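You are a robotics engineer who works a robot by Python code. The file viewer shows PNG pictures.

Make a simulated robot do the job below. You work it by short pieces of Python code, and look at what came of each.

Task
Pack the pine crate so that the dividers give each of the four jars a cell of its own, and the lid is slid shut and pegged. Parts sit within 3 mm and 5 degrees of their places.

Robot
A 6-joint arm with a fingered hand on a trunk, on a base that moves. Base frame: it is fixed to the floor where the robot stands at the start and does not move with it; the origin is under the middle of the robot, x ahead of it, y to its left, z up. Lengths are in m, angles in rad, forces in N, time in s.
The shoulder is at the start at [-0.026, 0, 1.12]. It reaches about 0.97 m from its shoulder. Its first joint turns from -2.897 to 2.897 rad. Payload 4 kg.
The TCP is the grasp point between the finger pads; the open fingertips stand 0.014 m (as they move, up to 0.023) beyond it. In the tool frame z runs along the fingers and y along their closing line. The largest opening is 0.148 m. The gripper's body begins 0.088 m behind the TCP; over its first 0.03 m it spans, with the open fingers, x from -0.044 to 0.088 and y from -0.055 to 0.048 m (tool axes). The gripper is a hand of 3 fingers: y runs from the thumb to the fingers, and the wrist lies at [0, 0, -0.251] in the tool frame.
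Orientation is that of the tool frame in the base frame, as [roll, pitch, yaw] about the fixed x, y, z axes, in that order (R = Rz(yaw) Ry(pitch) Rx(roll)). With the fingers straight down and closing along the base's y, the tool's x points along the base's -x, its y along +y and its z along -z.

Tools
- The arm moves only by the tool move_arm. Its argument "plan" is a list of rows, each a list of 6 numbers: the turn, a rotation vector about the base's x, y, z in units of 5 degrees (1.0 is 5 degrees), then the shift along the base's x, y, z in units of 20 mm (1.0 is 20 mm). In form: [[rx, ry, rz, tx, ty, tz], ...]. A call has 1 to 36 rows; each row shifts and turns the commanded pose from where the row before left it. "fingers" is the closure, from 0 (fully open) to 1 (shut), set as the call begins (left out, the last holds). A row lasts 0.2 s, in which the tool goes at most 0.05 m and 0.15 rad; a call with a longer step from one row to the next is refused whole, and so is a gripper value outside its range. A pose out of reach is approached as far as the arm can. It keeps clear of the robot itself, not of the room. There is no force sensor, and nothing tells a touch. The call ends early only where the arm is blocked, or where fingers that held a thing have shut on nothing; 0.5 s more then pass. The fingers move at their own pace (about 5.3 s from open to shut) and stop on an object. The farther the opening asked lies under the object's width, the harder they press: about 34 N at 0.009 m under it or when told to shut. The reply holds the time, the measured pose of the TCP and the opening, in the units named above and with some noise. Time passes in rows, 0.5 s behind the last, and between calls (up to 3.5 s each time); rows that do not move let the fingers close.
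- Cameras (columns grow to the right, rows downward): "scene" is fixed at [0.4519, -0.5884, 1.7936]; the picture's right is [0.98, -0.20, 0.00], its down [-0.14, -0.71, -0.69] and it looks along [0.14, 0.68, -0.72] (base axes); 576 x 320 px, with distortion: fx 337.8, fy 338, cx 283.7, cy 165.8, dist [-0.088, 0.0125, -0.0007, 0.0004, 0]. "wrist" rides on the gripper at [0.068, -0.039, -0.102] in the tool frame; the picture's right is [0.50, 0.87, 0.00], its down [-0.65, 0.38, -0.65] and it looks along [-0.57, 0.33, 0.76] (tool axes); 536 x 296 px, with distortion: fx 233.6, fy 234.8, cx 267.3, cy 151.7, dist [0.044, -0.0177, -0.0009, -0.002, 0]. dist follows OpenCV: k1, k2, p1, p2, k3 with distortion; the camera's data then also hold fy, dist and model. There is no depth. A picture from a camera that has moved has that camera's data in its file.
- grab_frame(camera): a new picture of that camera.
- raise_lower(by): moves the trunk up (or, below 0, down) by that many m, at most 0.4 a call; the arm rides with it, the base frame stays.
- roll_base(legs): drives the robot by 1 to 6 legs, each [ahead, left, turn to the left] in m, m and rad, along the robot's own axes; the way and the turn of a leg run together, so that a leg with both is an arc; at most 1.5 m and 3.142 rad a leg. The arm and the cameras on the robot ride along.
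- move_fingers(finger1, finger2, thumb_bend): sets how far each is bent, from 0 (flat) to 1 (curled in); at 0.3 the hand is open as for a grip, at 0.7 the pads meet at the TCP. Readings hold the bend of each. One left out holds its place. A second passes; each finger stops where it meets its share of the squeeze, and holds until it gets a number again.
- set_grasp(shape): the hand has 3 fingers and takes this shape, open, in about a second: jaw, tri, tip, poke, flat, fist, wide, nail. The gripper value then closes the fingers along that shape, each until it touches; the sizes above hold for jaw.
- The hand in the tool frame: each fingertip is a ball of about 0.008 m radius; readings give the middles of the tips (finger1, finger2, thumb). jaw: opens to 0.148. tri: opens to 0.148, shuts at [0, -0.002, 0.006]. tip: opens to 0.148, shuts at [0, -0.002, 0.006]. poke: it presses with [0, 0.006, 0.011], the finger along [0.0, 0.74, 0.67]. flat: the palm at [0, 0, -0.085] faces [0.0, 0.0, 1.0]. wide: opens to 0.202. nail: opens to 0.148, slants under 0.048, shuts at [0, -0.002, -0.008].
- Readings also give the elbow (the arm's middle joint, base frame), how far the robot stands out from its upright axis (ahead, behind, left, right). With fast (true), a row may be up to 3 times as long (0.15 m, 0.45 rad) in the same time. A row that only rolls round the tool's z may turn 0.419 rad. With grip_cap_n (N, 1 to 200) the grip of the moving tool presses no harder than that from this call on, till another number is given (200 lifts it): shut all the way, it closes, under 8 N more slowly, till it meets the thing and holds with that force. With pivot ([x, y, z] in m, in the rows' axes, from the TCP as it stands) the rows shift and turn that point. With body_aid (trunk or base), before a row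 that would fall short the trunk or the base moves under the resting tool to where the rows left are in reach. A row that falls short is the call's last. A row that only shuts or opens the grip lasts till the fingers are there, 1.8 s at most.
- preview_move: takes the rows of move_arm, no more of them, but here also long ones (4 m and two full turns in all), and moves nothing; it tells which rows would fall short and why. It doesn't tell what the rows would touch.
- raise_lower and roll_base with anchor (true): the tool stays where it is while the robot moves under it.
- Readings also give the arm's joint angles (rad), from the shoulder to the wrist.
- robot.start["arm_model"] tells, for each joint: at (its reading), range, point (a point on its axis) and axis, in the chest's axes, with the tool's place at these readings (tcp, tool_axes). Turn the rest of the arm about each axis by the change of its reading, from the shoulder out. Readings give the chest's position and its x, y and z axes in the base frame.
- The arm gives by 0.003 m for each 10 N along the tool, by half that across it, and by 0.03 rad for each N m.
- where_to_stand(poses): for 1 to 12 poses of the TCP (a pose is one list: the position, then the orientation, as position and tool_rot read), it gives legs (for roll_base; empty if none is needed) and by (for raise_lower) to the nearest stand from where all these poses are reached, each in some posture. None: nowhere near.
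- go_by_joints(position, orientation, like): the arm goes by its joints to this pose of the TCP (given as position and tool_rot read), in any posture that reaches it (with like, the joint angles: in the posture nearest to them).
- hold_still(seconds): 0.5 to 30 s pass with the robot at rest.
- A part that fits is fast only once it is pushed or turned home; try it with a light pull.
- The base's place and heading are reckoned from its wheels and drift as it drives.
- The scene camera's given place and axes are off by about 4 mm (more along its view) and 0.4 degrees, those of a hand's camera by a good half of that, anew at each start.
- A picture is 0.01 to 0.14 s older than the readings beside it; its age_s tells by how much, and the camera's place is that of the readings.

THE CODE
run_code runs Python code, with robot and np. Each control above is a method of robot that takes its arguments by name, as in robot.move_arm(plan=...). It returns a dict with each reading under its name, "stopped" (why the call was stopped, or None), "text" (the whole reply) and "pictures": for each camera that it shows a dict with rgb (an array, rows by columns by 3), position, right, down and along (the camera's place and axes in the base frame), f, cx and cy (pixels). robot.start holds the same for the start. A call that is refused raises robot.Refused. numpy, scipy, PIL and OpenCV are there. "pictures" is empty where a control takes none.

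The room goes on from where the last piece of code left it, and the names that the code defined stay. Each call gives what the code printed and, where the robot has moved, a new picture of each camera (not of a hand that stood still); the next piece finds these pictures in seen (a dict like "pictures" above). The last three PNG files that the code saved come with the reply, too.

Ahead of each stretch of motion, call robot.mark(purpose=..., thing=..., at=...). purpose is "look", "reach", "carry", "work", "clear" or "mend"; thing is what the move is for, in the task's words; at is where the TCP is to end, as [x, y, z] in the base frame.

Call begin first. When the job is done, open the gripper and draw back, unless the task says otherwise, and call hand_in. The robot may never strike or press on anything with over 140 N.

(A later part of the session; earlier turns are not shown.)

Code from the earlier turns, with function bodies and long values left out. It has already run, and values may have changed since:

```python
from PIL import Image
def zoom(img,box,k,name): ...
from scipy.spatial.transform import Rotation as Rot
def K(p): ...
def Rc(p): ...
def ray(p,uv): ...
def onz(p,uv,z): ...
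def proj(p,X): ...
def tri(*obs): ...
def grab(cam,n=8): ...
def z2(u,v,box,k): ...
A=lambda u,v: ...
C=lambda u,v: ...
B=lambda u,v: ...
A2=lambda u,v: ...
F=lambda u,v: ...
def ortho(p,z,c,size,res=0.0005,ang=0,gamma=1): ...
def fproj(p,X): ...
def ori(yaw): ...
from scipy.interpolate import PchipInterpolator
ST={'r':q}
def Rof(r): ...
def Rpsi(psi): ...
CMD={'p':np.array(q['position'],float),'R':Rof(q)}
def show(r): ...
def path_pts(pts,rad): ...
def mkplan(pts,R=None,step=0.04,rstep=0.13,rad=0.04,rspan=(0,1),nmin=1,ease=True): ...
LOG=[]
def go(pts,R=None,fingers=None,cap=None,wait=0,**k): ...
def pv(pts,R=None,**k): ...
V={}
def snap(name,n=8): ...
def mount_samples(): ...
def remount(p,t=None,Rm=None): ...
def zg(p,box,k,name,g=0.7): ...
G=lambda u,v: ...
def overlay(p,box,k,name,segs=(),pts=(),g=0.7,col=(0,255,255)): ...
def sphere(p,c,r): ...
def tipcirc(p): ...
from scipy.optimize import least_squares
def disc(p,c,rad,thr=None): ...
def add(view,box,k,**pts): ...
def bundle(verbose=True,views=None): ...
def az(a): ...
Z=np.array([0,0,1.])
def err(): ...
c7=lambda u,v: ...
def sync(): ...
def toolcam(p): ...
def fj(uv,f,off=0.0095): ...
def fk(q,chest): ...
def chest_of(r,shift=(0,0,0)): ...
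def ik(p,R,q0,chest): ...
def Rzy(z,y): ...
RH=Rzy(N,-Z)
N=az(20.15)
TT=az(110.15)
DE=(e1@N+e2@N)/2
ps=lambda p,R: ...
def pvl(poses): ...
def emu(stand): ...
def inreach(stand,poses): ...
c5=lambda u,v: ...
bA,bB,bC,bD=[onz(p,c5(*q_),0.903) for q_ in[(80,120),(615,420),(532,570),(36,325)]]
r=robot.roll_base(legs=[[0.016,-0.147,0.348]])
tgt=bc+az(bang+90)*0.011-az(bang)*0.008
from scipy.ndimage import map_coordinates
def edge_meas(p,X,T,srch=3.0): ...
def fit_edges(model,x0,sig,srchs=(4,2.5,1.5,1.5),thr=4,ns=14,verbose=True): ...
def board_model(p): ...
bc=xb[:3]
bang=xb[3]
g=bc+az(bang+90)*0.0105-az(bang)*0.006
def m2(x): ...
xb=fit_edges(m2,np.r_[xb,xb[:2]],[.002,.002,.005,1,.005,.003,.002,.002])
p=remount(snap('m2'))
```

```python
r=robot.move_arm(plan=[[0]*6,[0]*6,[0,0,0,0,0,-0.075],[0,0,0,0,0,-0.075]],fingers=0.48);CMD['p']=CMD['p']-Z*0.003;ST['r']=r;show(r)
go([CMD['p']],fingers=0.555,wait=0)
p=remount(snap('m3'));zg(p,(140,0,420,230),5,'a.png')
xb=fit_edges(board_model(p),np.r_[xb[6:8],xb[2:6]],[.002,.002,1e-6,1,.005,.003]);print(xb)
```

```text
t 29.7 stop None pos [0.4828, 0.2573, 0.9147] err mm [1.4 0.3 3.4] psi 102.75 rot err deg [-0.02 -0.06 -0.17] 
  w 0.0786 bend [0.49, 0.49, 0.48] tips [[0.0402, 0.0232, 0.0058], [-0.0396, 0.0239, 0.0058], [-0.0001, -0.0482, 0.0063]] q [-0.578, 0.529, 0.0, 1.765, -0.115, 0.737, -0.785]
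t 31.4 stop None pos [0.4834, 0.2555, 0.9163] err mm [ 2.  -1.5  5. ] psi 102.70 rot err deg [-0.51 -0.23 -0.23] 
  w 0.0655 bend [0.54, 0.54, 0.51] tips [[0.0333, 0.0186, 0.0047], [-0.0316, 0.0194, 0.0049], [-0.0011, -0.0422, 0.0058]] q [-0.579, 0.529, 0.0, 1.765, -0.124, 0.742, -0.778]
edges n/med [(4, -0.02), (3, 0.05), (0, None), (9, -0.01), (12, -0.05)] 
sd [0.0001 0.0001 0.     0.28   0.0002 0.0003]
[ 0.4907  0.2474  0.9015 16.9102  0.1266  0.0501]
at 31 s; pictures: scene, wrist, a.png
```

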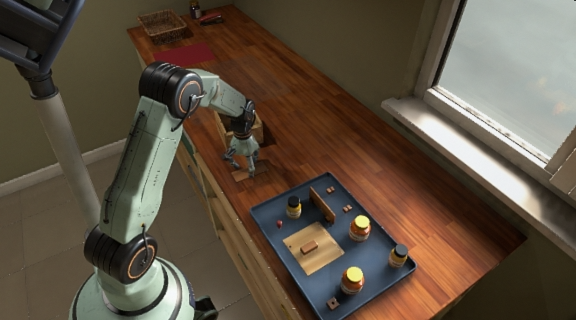

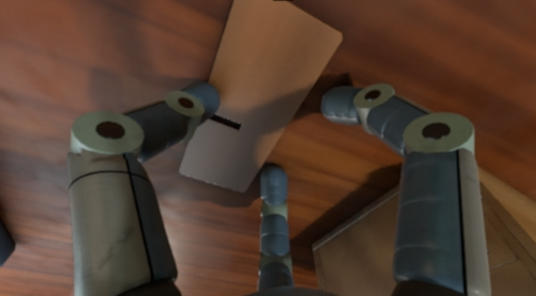

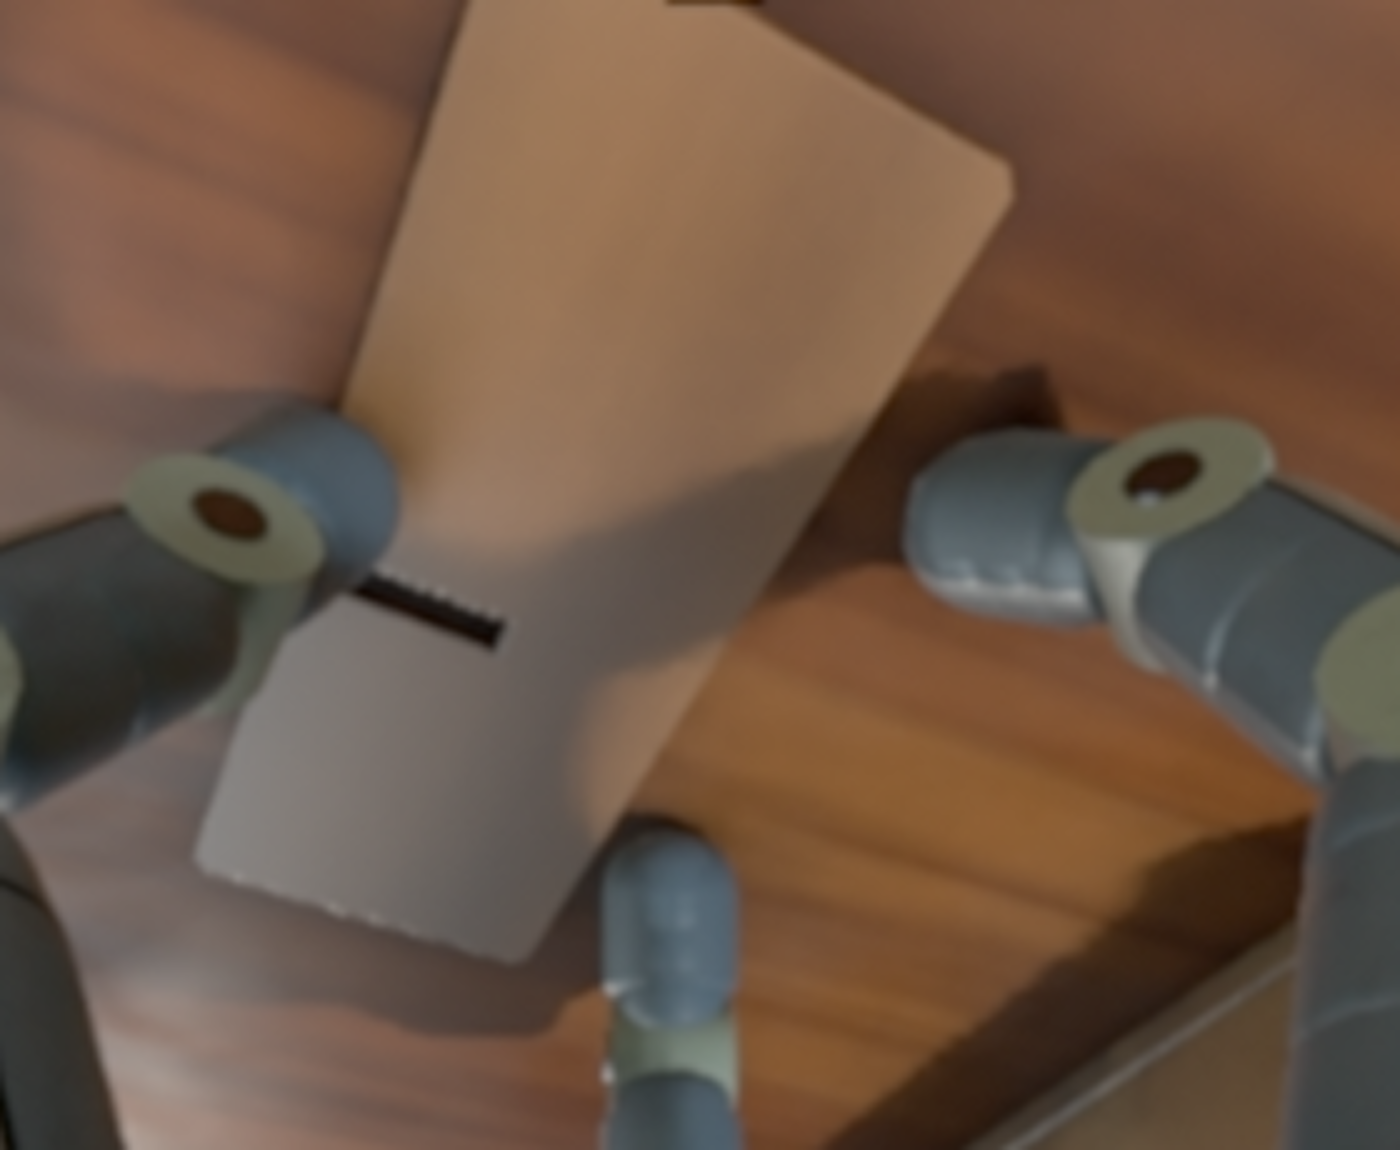

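```python
p=V['m3'];zb=0.903
a,b,c=[onz(p,z2(*q_,(140,0),5),zb) for q_ in[(1030,175),(528,968),(192,868)]]
x0=np.r_[(a+c)/2,np.degrees(np.arctan2(*(b-a)[1::-1])),.1235,.05];print(x0)
xb=fit_edges(board_model(p),x0,[.002,.002,1e-6,1,.005,.003]);print(xb)
bc=xb[:3];bang=xb[3]
g=bc+az(bang+90)*0.009-az(bang)*0.006;g[2]=0.9135;g[:2]-=[0.001,-0.0005]
up=CMD['p'].copy();up[2]=0.922
go([up,g+Z*0.009],Rpsi(bang+90),step=0.004,rad=0.003,rspan=(0.5,1))
go([g],fingers=0.60,step=0.003)
p=remount(snap('m4'));zg(p,(140,0,420,230),5,'a.png')
xb=fit_edges(board_model(p),xb,[.002,.002,1e-6,1,.005,.003]);print(xb)
```

```text
[ 0.4923  0.2384  0.903  17.6599  0.1235  0.05  ]
edges n/med [(14, 0.0), (9, 0.11), (9, -0.08), (8, -0.01), (14, 0.0)] 
sd [0.0001 0.0001 0.     0.0777 0.0002 0.0001]
[ 0.4925  0.2383  0.903  17.2212  0.125   0.0506]
t 33.4 stop None pos [0.4844, 0.2454, 0.9222] err mm [ 1.3 -0.2 -0.3] psi 107.05 rot err deg [-0.04 -0.19 -0.17] 
  w 0.0668 bend [0.52, 0.52, 0.52] tips [[0.0354, 0.0211, 0.0055], [-0.0363, 0.0195, 0.0063], [0.001, -0.0413, 0.0062]] q [-0.562, 0.496, 0.0, 1.796, -0.11, 0.735, -0.878]
t 34.6 stop None pos [0.4845, 0.2453, 0.9173] err mm [ 1.4 -0.3  3.8] psi 107.05 rot err deg [ 0.38  0.06 -0.17] 
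  w 0.0589 bend [0.55, 0.55, 0.54] tips [[0.0321, 0.0177, 0.0051], [-0.0327, 0.0181, 0.0056], [-0.0003, -0.0372, 0.0063]] q [-0.559, 0.504, 0.0, 1.798, -0.103, 0.721, -0.888]
edges n/med [(1, -0.04), (0, None), (2, 0.0), (12, -0.01), (13, 0.05)] 
sd [0.0001 0.0003 0.     0.2879 0.0002 0.0005]
[ 0.4911  0.2373  0.903  15.6544  0.1225  0.0495]
at 35 s; pictures: scene, wrist, a.png
```

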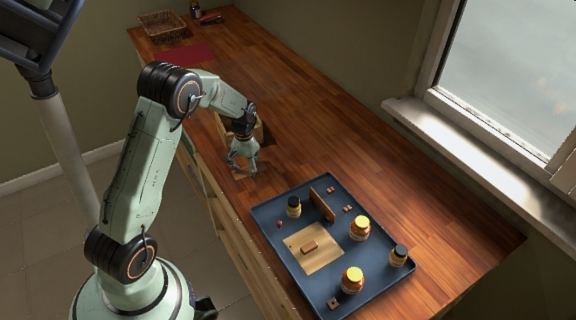

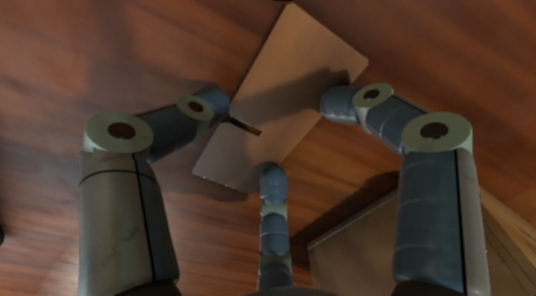

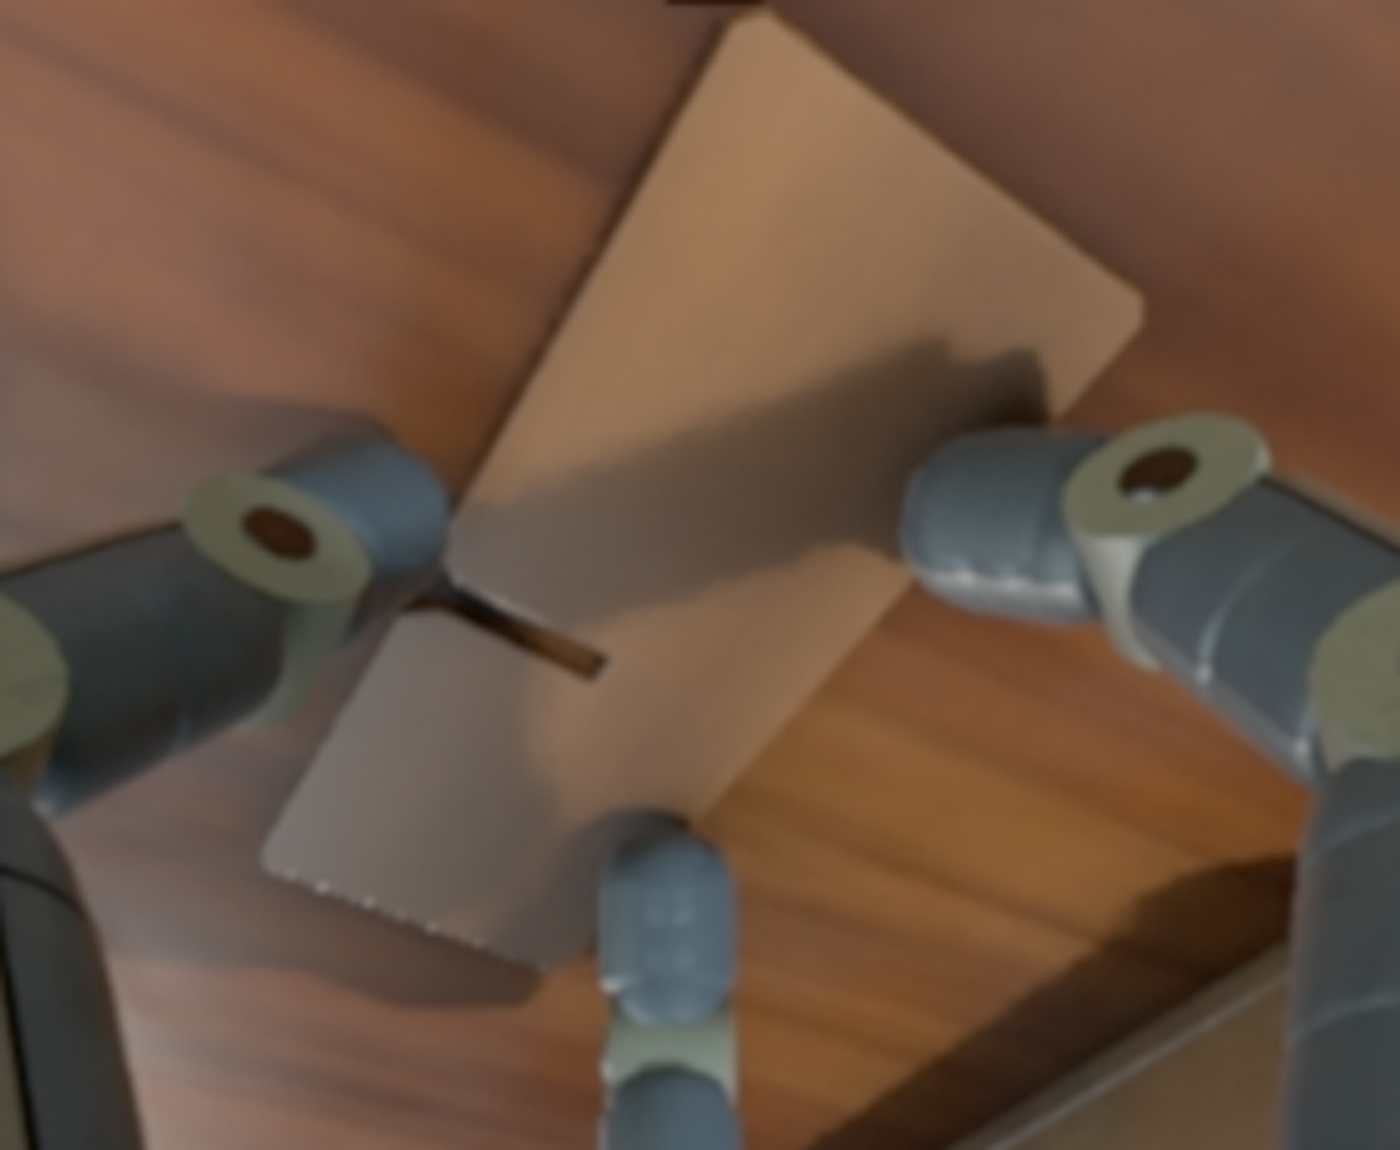

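```python
def board_from(p,corners,box,k,zb=0.904):
    a,b,c=[onz(p,z2(*q_,box,k),zb) for q_ in corners]
    x0=np.r_[(a+c)/2,np.degrees(np.arctan2(*(b-a)[1::-1])),.1235,.05]
    return fit_edges(board_model(p),x0,[.002,.002,1e-6,1,.005,.003])
def in_tool(p,X): return p['R'].T@(np.array(X)-p['tcp'])
def psi_of(p): return np.degrees(np.arctan2(p['R'][1,1],p['R'][0,1]))
p=V['m4'];xb=board_from(p,[(1160,305),(545,980),(256,866)],(140,0),5);rel=in_tool(p,xb[:3]);dang=xb[3]-psi_of(p);print(xb,rel,dang)
psi1=-69.85-dang
def tcp_for(center,psi): 
    t=center-Rpsi(psi).apply(rel);t[2]=0.915;return t
t1=tcp_for(N*(DE+0.035)+TT*0.10+Z*0.904,psi1+10)
robot.mark(purpose='mend',thing='fallen divider',at=list(map(float,t1)))
go([t1],Rpsi(psi1+10),step=0.008,rstep=0.085)
p=remount(snap('m5'));zg(p,(100,0,420,230),4,'a.png')
xb=fit_edges(board_model(p),np.r_[(p['tcp']+p['R']@rel)[:2],0.904,psi_of(p)+dang,xb[4:]],[.002,.002,1e-6,1,.005,.003],srchs=(8,5,3,1.5));print(xb,in_tool(p,xb[:3]),xb[3]-psi_of(p))
```

```text
edges n/med [(10, 0.02), (14, -0.0), (14, -0.01), (14, -0.0), (14, -0.01)] 
sd [0.0001 0.0001 0.     0.0757 0.0002 0.0001]
[ 0.4894  0.2413  0.904  15.4765  0.1214  0.0491] [-0.0035 -0.0053  0.0133] -91.57465652530774
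t 38.7 stop None pos [0.4082, 0.2602, 0.9163] err mm [ 1.7 -0.2  1.3] psi 31.99 rot err deg [-0.16 -0.61  0.26] 
  w 0.0615 bend [0.54, 0.53, 0.53] tips [[0.0341, 0.0187, 0.0061], [-0.0333, 0.0212, 0.0062], [-0.0002, -0.0375, 0.0046]] q [-0.714, 0.457, 0.0, 1.915, -0.162, 0.67, 0.628]
edges n/med [(6, -0.01), (5, 0.15), (3, 0.19), (0, None), (2, -0.6)] 
sd [0.0011 0.0018 0.     0.2033 0.0043 0.0002]
[  0.4092   0.2541   0.904  -57.6588   0.1258   0.0498] [-0.0056 -0.0025  0.0123] -89.64504279920533
at 39 s; pictures: scene, wrist, a.png
```

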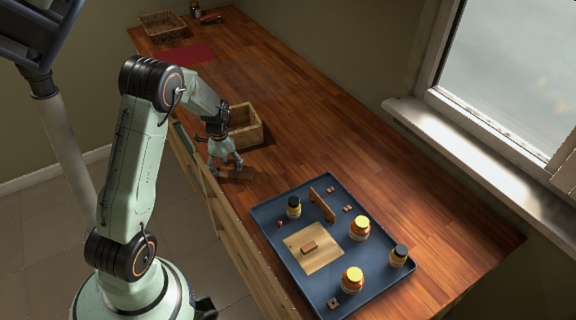

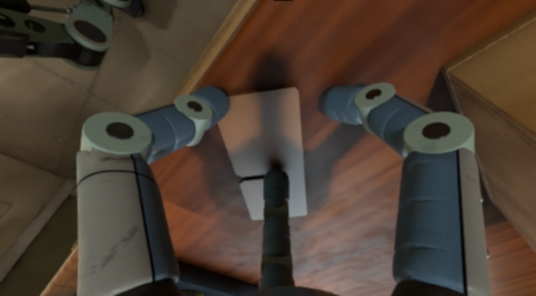

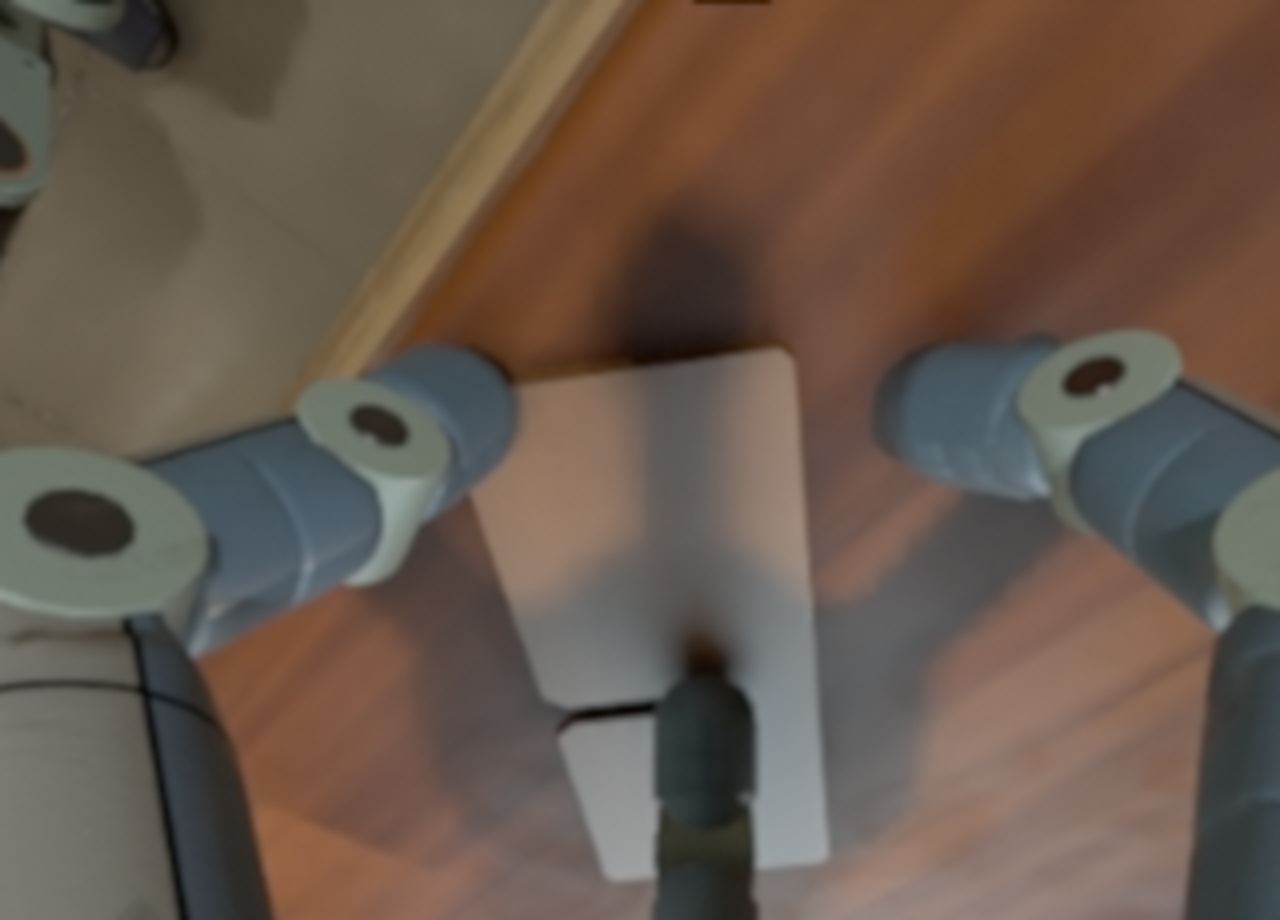

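```python
p=V['m5'];xb=board_from(p,[(795,345),(830,863),(606,884)],(100,0),4);print(xb,'n',xb[:3]@N-DE,'lat',xb[:3]@TT)
for q_ in[(640,10),(415,330)]:
    print('edge',onz(p,z2(*q_,(100,0),4),0.9)@N-DE)
Image.fromarray(ortho(p,0.9,N*(DE+0.04)+TT*0.09,(0.2,0.2),0.0002,np.radians(20.15),0.7)).save('a.png')
```

```text
edges n/med [(14, -0.09), (13, -0.1), (14, 0.1), (12, 0.01), (8, 0.03)] 
sd [0.0001 0.0001 0.     0.099  0.0003 0.0001]
[  0.4389   0.2401   0.904  -19.2405   0.1198   0.0486] n 0.06285883280200949 lat 0.07422927958125827
edge -0.006499931676765991
edge -0.005444330949859633
at 39 s; pictures: a.png
```

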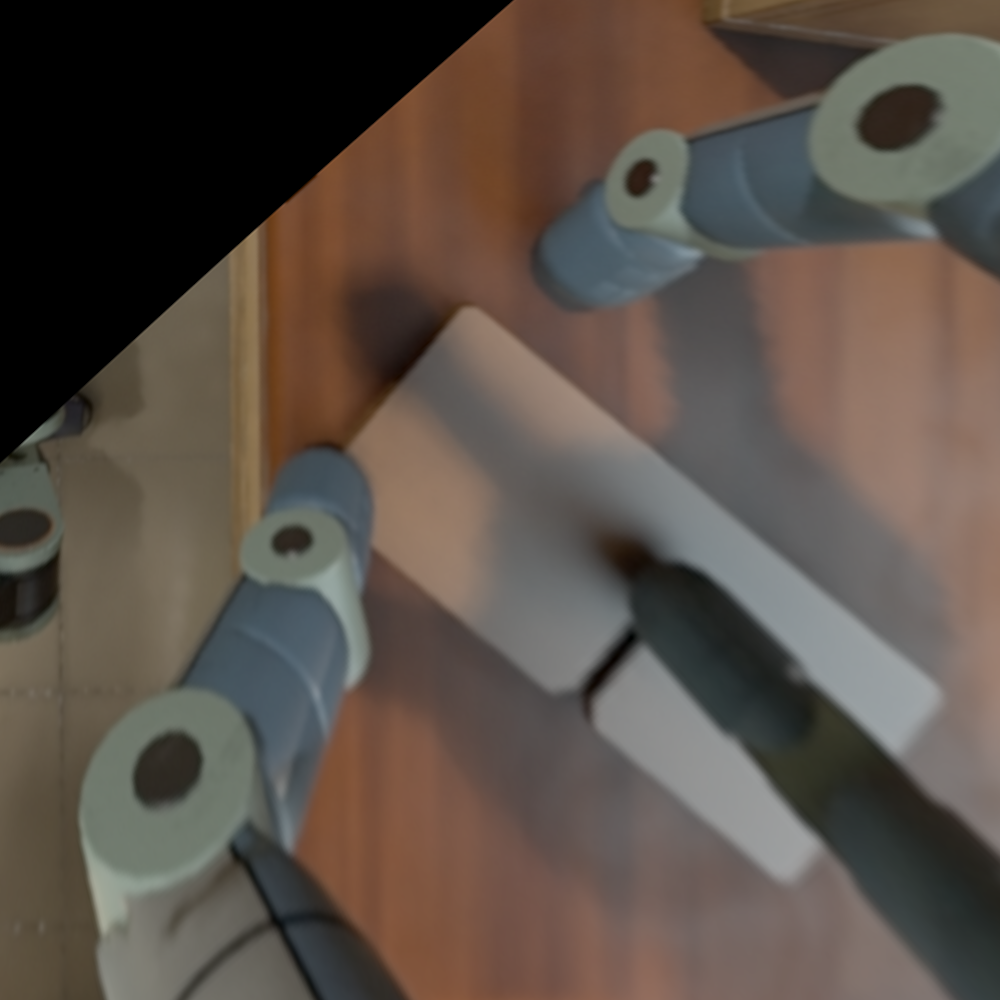

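```python
DE=DE-0.006
bc=xb[:3].copy();bc[:2]+=(bc[:2]-V['m5']['position'][:2])*0.025;bang=xb[3];print(bc)
g=bc+az(bang+90)*0.012-az(bang)*0.004;g[2]=0.9158;g[:2]-=[0.001,-0.0003]
up=CMD['p'].copy();up[2]=0.93
go([up],step=0.008)
go([g+Z*0.014,g],Rpsi(bang+90),fingers=0.42,step=0.008,rad=0.005,rspan=(0,0.7))
p=remount(snap('m6'));zg(p,(100,0,420,230),4,'a.png')
xb=fit_edges(board_model(p),np.r_[bc,bang,.1225,.0497],[.002,.002,1e-6,1,.005,.003],srchs=(8,5,3,1.5));print(xb,in_tool(p,xb[:3]),xb[3]-psi_of(p))
```

```text
[0.4415 0.2388 0.904 ]
t 39.6 stop None pos [0.4054, 0.2599, 0.9287] err mm [-1.1 -0.5 -1.3] psi 31.75 rot err deg [-0.17  0.27  0.03] 
  w 0.0605 bend [0.54, 0.55, 0.53] tips [[0.0341, 0.0187, 0.0061], [-0.0317, 0.0183, 0.0057], [-0.0002, -0.0375, 0.0046]] q [-0.714, 0.435, 0.0, 1.909, -0.138, 0.702, 0.611]
t 41.9 stop None pos [0.4421, 0.2512, 0.9148] err mm [ 1.4 -0.5 -1. ] psi 70.71 rot err deg [-0.08 -0.34 -0.04] 
  w 0.0842 bend [0.47, 0.47, 0.47] tips [[0.0437, 0.0264, 0.0051], [-0.0438, 0.0249, 0.0054], [0.0005, -0.0497, 0.0054]] q [-0.641, 0.475, 0.0, 1.876, -0.138, 0.684, -0.143]
edges n/med [(14, -0.0), (12, 0.02), (14, 0.0), (9, -0.0), (14, -0.0)] 
sd [0.0001 0.0001 0.     0.0749 0.0002 0.0001]
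[  0.4368   0.2373   0.904  -19.3433   0.1213   0.0492] [ 0.0005 -0.0148  0.0108] -90.05812698829396
at 42 s; pictures: scene, wrist, a.png
```

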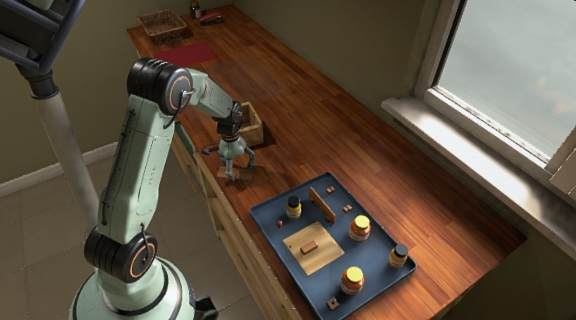

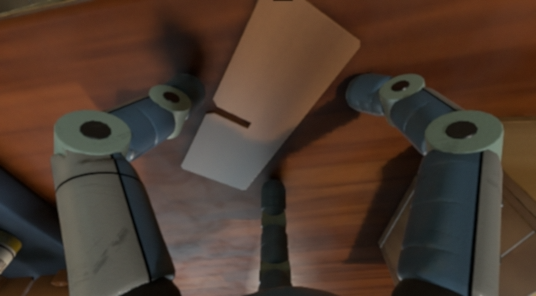

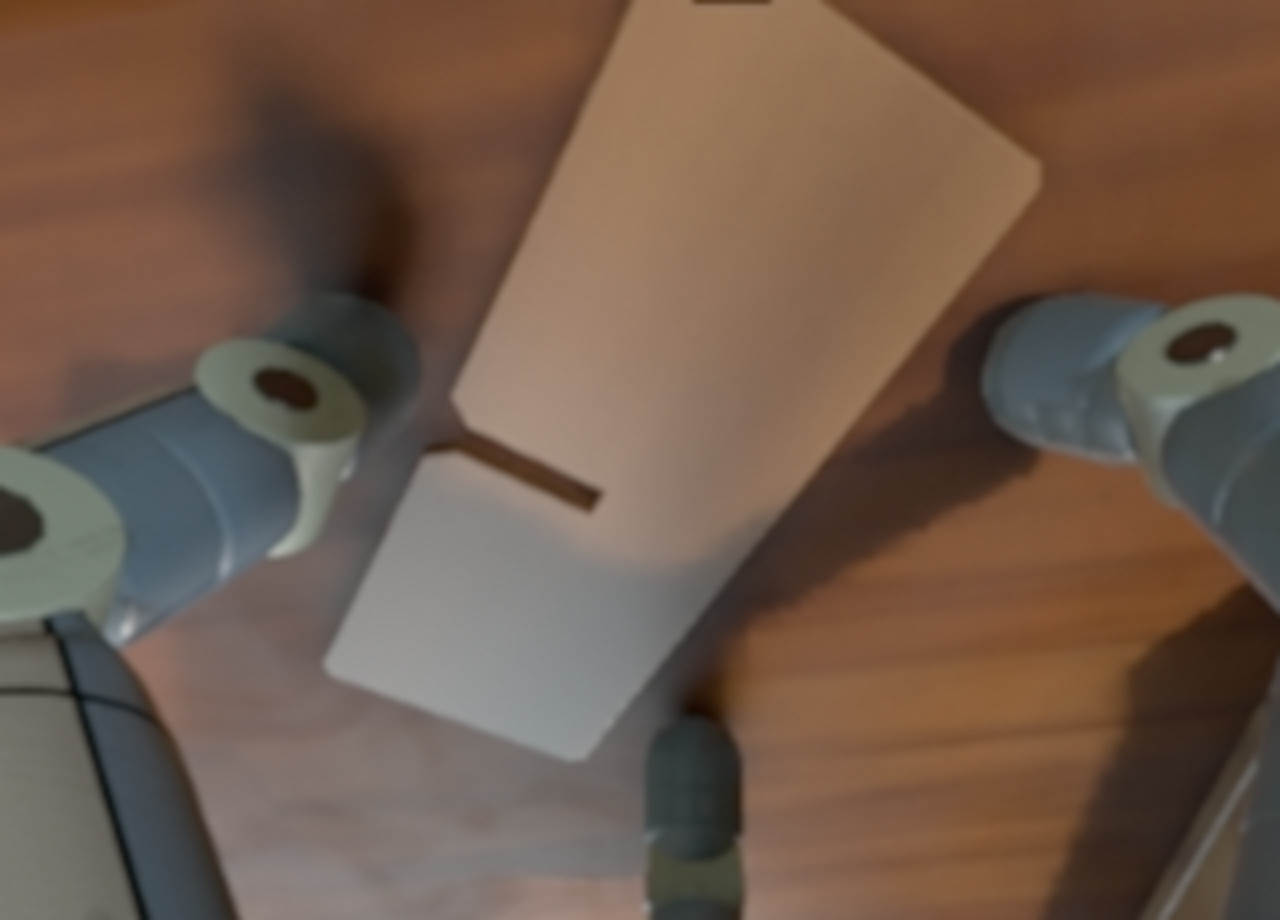

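```python
for lat in(0.06,0.08,0.1):
    pt=N*(DE-0.016)+TT*lat+Z*0.902
    pvl([(pt+N*.03+Z*0.012,Rpsi(20)),(pt+Z*0.05+N*.03,Rpsi(20)),(pt+Z*0.08,Rpsi(110)),(pt+Z*0.08-N*0.01,Rpsi(200.15)),(pt-N*0.03,RH),(pt,RH)])
rel=np.array([0,-0.013,0])
def tcp_for(center,psi,z=0.9143): 
    t=center-Rpsi(psi).apply(rel);t[2]=z;return t
t1=tcp_for(N*(DE+0.045)+TT*0.078,19)
go([CMD['p']-Z*0.0015,t1],Rpsi(19),fingers=0.485,step=0.005,rstep=0.07,rad=0.001,rspan=(0.08,1))
p=remount(snap('m7'));zg(p,(100,0,420,230),4,'a.png')
xb=fit_edges(board_model(p),np.r_[(p['tcp']+p['R']@rel)[:2],0.902,psi_of(p)-87,.124,.05],[.004,.004,1e-6,3,.002,.001],srchs=(12,8,5,3,1.5));print(xb,in_tool(p,xb[:3]),xb[3]-psi_of(p),'n',xb[:3]@N-DE,'lat',xb[:3]@TT)
```

```text
would fall short: row 5 (row 5: joint 3 at its end (1 is at the shoulder); short by 0.04 m and 0.768 rad; another posture of the arm reaches the last pose; with body_aid the robot looks for a place from which the rows are in reach)

every row is in reach

every row is in reach

t 46.0 stop None pos [0.4276, 0.2381, 0.9159] err mm [ 0.1 -1.6  1.6] psi 19.15 rot err deg [ 0.1  -0.3   0.15] 
  w 0.0755 bend [0.5, 0.5, 0.49] tips [[0.0391, 0.0241, 0.0061], [-0.0392, 0.0245, 0.0058], [0.0006, -0.0459, 0.0053]] q [-0.648, 0.44, 0.0, 1.946, -0.143, 0.646, 0.775]
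edges n/med [(12, 0.03), (10, 0.0), (14, -0.08), (11, -0.01), (14, 0.0)] 
sd [0.0001 0.0001 0.     0.0772 0.0002 0.0001]
[  0.4176   0.2258   0.902  -57.7163   0.1245   0.0506] [-0.0083 -0.0136  0.0138] -76.86474930905402 n 0.04394441868750343 lat 0.06814104202446646
at 46 s; pictures: scene, wrist, a.png
```

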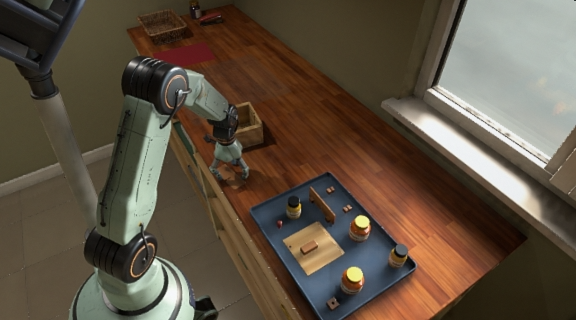

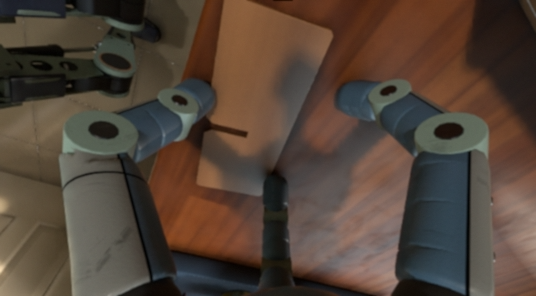

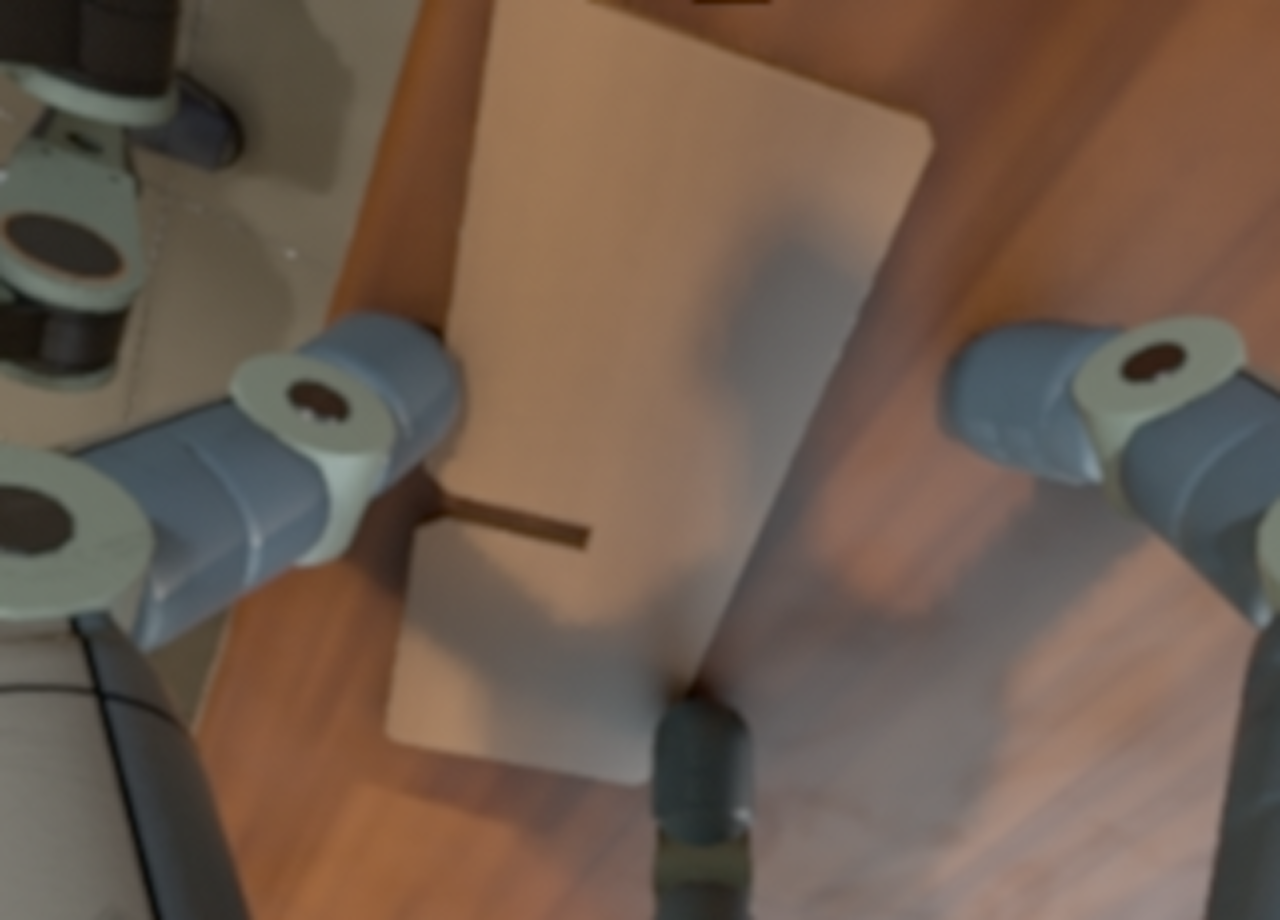

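```python
p=V['m7']
for q_ in[(418,10),(335,295),(215,660)]:
    print('edge',onz(p,z2(*q_,(100,0),4),0.899)@N-DE)
t2=N*(DE+0.042-0.0245)+TT*0.088+Z*0.9155
go([t2],Rpsi(20.15),fingers=0.44,step=0.004)
p=remount(snap('m8'));zg(p,(100,0,420,230),4,'a.png')
def refit(p,guess,ang,z=0.9035):
    xb=fit_edges(board_model(p),np.r_[(p['tcp']+p['R']@guess)[:2],z,ang,.123,.05],[.004,.004,1e-6,3,.002,.001],srchs=(12,8,5,3,1.5));print(xb,in_tool(p,xb[:3]),xb[3]-psi_of(p),'n',xb[:3]@N-DE,'lat',xb[:3]@TT);return xb
xb=refit(p,[-0.01,-0.007,0],-68)
```

```text
edge -0.000343163425073012
edge 0.00040409659494672345
edge 0.0005708270047621866
t 49.1 stop None pos [0.3853, 0.234, 0.9153] err mm [-0.6 -1.3 -0.2] psi 20.01 rot err deg [ 0.17  0.03 -0.14] 
  w 0.0828 bend [0.48, 0.48, 0.47] tips [[0.0417, 0.0256, 0.0065], [-0.0425, 0.0238, 0.0063], [-0.0007, -0.05, 0.0054]] q [-0.721, 0.4, 0.0, 2.035, -0.155, 0.606, 0.845]
edges n/med [(14, 0.1), (14, 0.08), (13, 0.02), (14, -0.05), (14, -0.0)] 
sd [0.0001 0.0001 0.     0.0827 0.0002 0.0001]
[  0.3829   0.2223   0.9035 -70.4871   0.1222   0.0495] [-0.0102 -0.0063  0.0118] -90.49484792363711 n 0.010142793936872785 lat 0.07683961967003046
at 49 s; pictures: scene, wrist, a.png
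```

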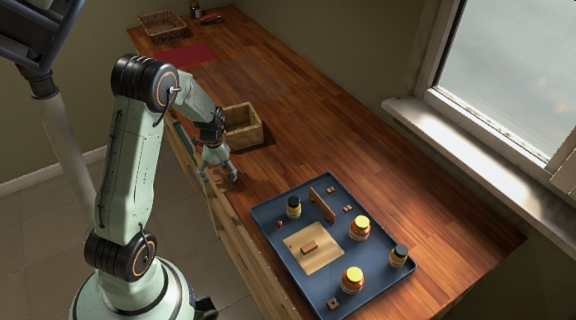

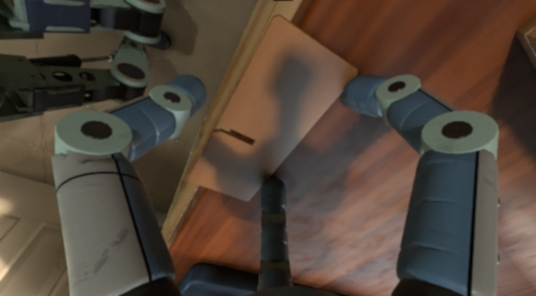

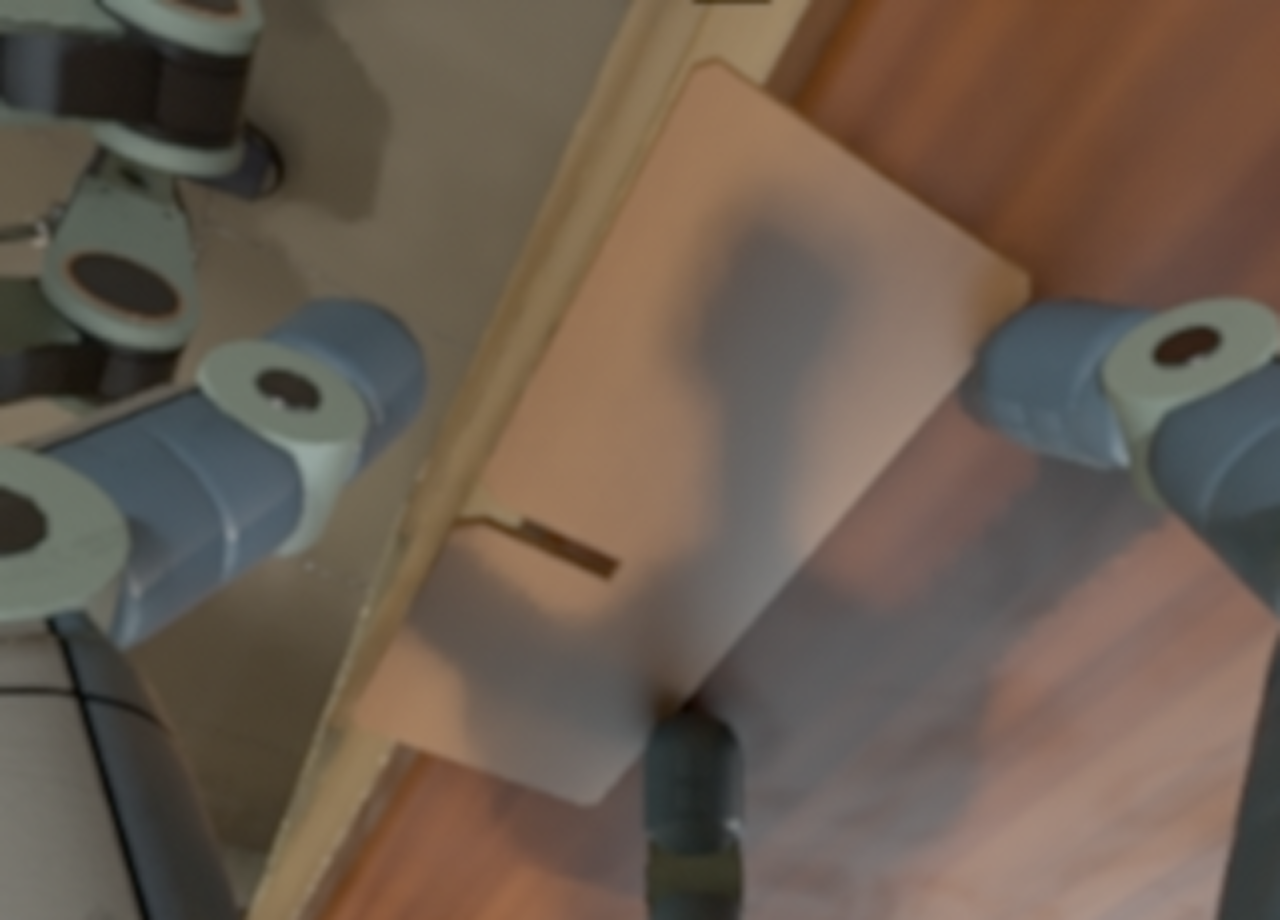

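```python
for q_ in[(862,3),(797,108),(420,757),(312,915)]:
    print('edge',onz(p,z2(*q_,(100,0),4),0.899)@N-DE)
go([CMD['p']-N*0.0046+TT*0.001],step=0.002)
p=remount(snap('m9'));xb=refit(p,[-0.01,-0.007,0],-70.5,0.903)
for q_ in[]:pass
Image.fromarray(ortho(p,0.899,N*(DE)+TT*0.08,(0.16,0.16),0.00016,np.radians(20.15),0.7)).save('a.png')
pt=N*(DE-0.016)+TT*(xb[:3]@TT+0.008)+Z*0.902
pvl([(pt+Z*0.05+N*.03,Rpsi(20)),(pt+Z*0.08,Rpsi(110)),(pt+Z*0.08-N*0.01,Rpsi(200.15)),(pt-N*0.025,RH),(pt,RH)])
```

```text
edge -0.0010246576275831365
edge -0.0013195592879664542
edge 0.0004543102232522078
edge -0.0015972570259842334
t 50.2 stop None pos [0.3821, 0.2321, 0.9144] err mm [ 0.8 -2.6 -1.1] psi 20.06 rot err deg [ 0.19 -0.03 -0.08] 
  w 0.0834 bend [0.48, 0.48, 0.47] tips [[0.0428, 0.0249, 0.0065], [-0.0429, 0.0252, 0.0061], [-0.0007, -0.05, 0.0054]] q [-0.73, 0.396, 0.0, 2.047, -0.161, 0.599, 0.857]
edges n/med [(13, -0.0), (14, 0.08), (14, -0.33), (14, -0.04), (14, 0.0)] 
sd [0.0001 0.0001 0.     0.0911 0.0002 0.0001]
[  0.3803   0.2205   0.903  -70.0801   0.122    0.0496] [-0.0104 -0.0057  0.0114] -90.14502851048508 n 0.007111429296326188 lat 0.07594743076594078
every row is in reach
at 50 s; pictures: scene, wrist, a.png
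```

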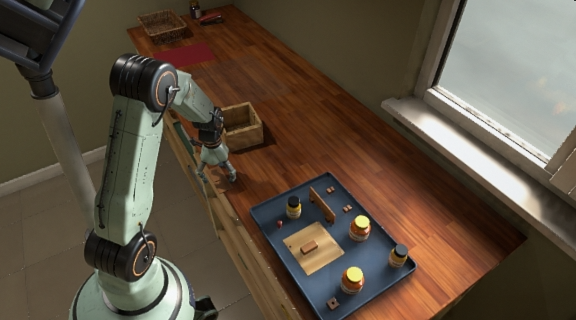

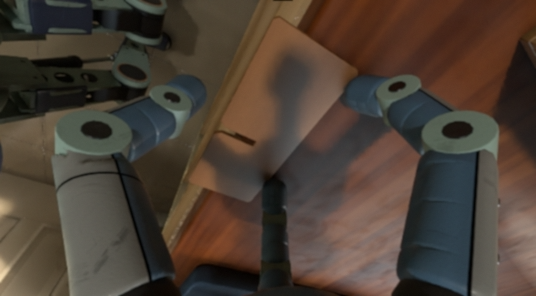

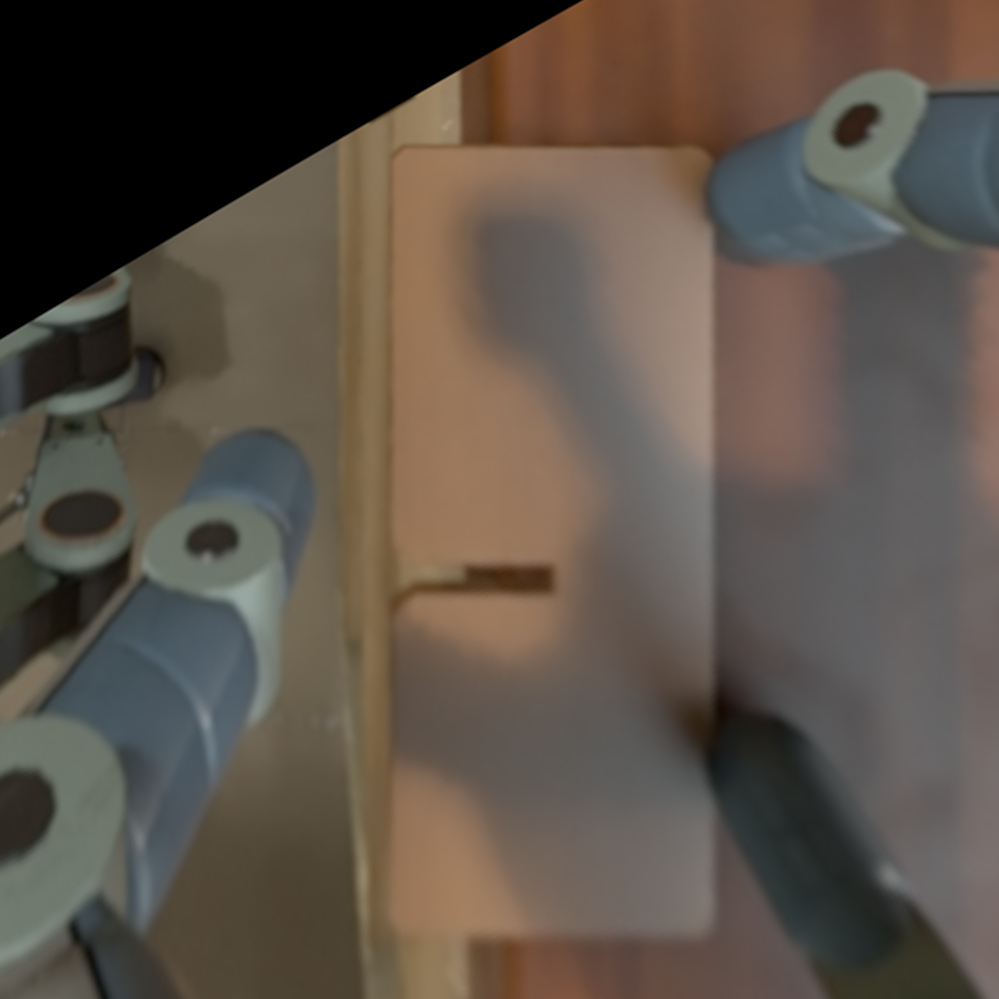

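```python
def plan_fn(fn,step=0.03,rstep=0.14):
    s=np.linspace(0,1,400);PR=[fn(x) for x in s];P=np.array([a for a,b in PR]);RR=Rot.concatenate([b for a,b in PR])
    c=np.r_[0,np.cumsum(np.maximum(np.linalg.norm(np.diff(P,axis=0),axis=1)/step,(RR[1:]*RR[:-1].inv()).magnitude()/rstep))]
    n=int(np.ceil(c[-1]+1.2));w=np.ones(n);w[0]=w[-1]=0.5;u=np.r_[0,np.cumsum(w)/w.sum()]
    K_=[fn(x) for x in np.interp(u*c[-1],c,s)];K_[0]=(CMD['p'],CMD['R'])
    return [[float(x) for x in list(np.degrees((b[1]*a[1].inv()).as_rotvec())/5)+list((b[0]-a[0])/.02)] for a,b in zip(K_[:-1],K_[1:])],K_[-1][0],K_[-1][1]
def run(pl,fingers=None,cap=None):
    plan,p,R=pl;a={}
    if fingers is not None:a['fingers']=float(fingers)
    if cap is not None:a['grip_cap_n']=cap
    r=robot.move_arm(plan=plan,**a);CMD['p']=np.array(p);CMD['R']=R;ST['r']=r;LOG.append(r);show(r)
    if r['stopped']: print(r['text'])
    return r
sm=lambda s,a,b:(lambda t:t*t*(3-2*t))(np.clip((s-a)/(b-a),0,1))
go([CMD['p']-N*0.0035+TT*0.001],step=0.002)
p=remount(snap('m10'));xb=refit(p,[-0.01,-0.006,0],-70.2,0.9025)
lat=xb[:3]@TT+0.0033;pre=N*(DE-0.044)+TT*lat+Z*0.903;p0=CMD['p'].copy()
sp=PchipInterpolator([0,0.15,0.5,0.8,1],[p0,p0+Z*0.04+N*0.004,pre+N*0.04+Z*0.07,pre+Z*0.045+N*0.004,pre])
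fn=lambda s:(sp(s),Rot.from_rotvec(-TT*np.pi/2*sm(s,0.2,0.95))*Rpsi(20.15+180*sm(s,0.08,0.85)))
pl=plan_fn(fn,0.012,0.145);print(len(pl[0]),(pl[2]*RH.inv()).magnitude());t=robot.preview_move(plan=pl[0])['text'];print(t)
```

```text
t 50.9 stop None pos [0.3781, 0.2318, 0.9153] err mm [ 0.5 -2.6 -0.2] psi 20.06 rot err deg [ 0.19 -0.03 -0.08] 
  w 0.0834 bend [0.48, 0.47, 0.47] tips [[0.0419, 0.0251, 0.0054], [-0.0429, 0.0252, 0.0061], [-0.0007, -0.05, 0.0054]] q [-0.737, 0.393, 0.0, 2.054, -0.162, 0.595, 0.867]
edges n/med [(12, 0.0), (14, 0.11), (14, -0.2), (14, -0.06), (14, 0.0)] 
sd [0.0001 0.0001 0.     0.089  0.0002 0.0001]
[  0.3772   0.2189   0.9025 -70.1856   0.1235   0.0501] [-0.0119 -0.0053  0.0128] -90.250550896845 n 0.0036565459132379963 lat 0.0755049673220553
32 0.007853981633974395
every row is in reach
fingertips at the last pose, as now bent (base frame): [[0.352, 0.167, 0.878], [0.322, 0.247, 0.878], [0.336, 0.206, 0.953]]
at 51 s; pictures: scene, wrist
```

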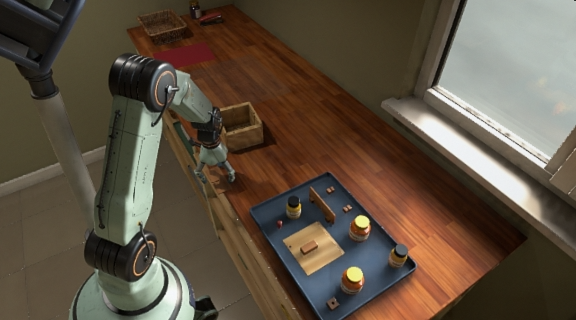

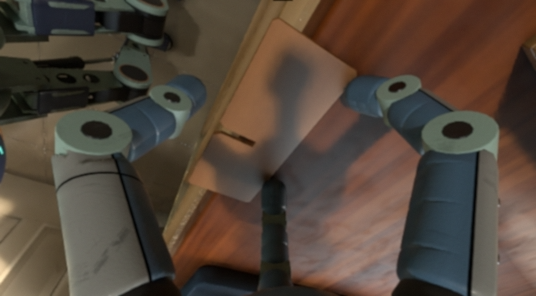

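```python
RH=Rzy(N,-Z)
robot.mark(purpose='mend',thing='fallen divider',at=list(map(float,pre+N*0.028)))
go([CMD['p']+N*0.004+Z*0.004,CMD['p']+N*0.006+Z*0.035],step=0.012,rad=0.003)
p0=CMD['p'].copy()
sp=PchipInterpolator([0,0.4,0.78,1],[p0,pre+N*0.04+Z*0.07,pre+Z*0.045+N*0.004,pre])
fn=lambda s:(sp(s),Rot.from_rotvec(-TT*np.pi/2*sm(s,0.1,0.95))*Rpsi(20.15+180*sm(s,0.0,0.85)))
pl=plan_fn(fn,0.012,0.145);t=robot.preview_move(plan=pl[0])['text'];print(t)
if t.startswith('every'):
    run(pl,fingers=0.70)
    p=remount(snap('h0'))
    bm=board_model(p)(xb)
    overlay(p,(120,20,420,250),4,'a.png',[[A_,B_] for _,A_,B_ in bm]+tipcirc(p))
```

```text
t 52.6 stop None pos [0.3831, 0.2342, 0.9497] err mm [-0.2 -2.3 -0.8] psi 20.01 rot err deg [ 0.28  0.07 -0.14] 
  w 0.0835 bend [0.48, 0.48, 0.47] tips [[0.0426, 0.0255, 0.0066], [-0.0429, 0.0252, 0.0061], [-0.0007, -0.05, 0.0054]] q [-0.733, 0.33, 0.0, 2.021, -0.14, 0.689, 0.838]
every row is in reach
fingertips at the last pose, as now bent (base frame): [[0.352, 0.166, 0.877], [0.323, 0.246, 0.878], [0.337, 0.206, 0.953]]
t 59.0 stop None pos [0.3325, 0.2024, 0.9017] err mm [ 1.1 -3.1 -1.3] psi 20.21 rot err deg [ 0.04 -0.1   0.06] 
  w 0.0437 bend [0.58, 0.58, 0.59] tips [[0.0262, 0.0149, 0.0054], [-0.026, 0.0159, 0.0054], [0.0, -0.0295, 0.0059]] q [-1.379, 1.122, 0.0, 2.337, -1.712, 1.763, 0.319]
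at 59 s; pictures: scene, wrist, a.png
```

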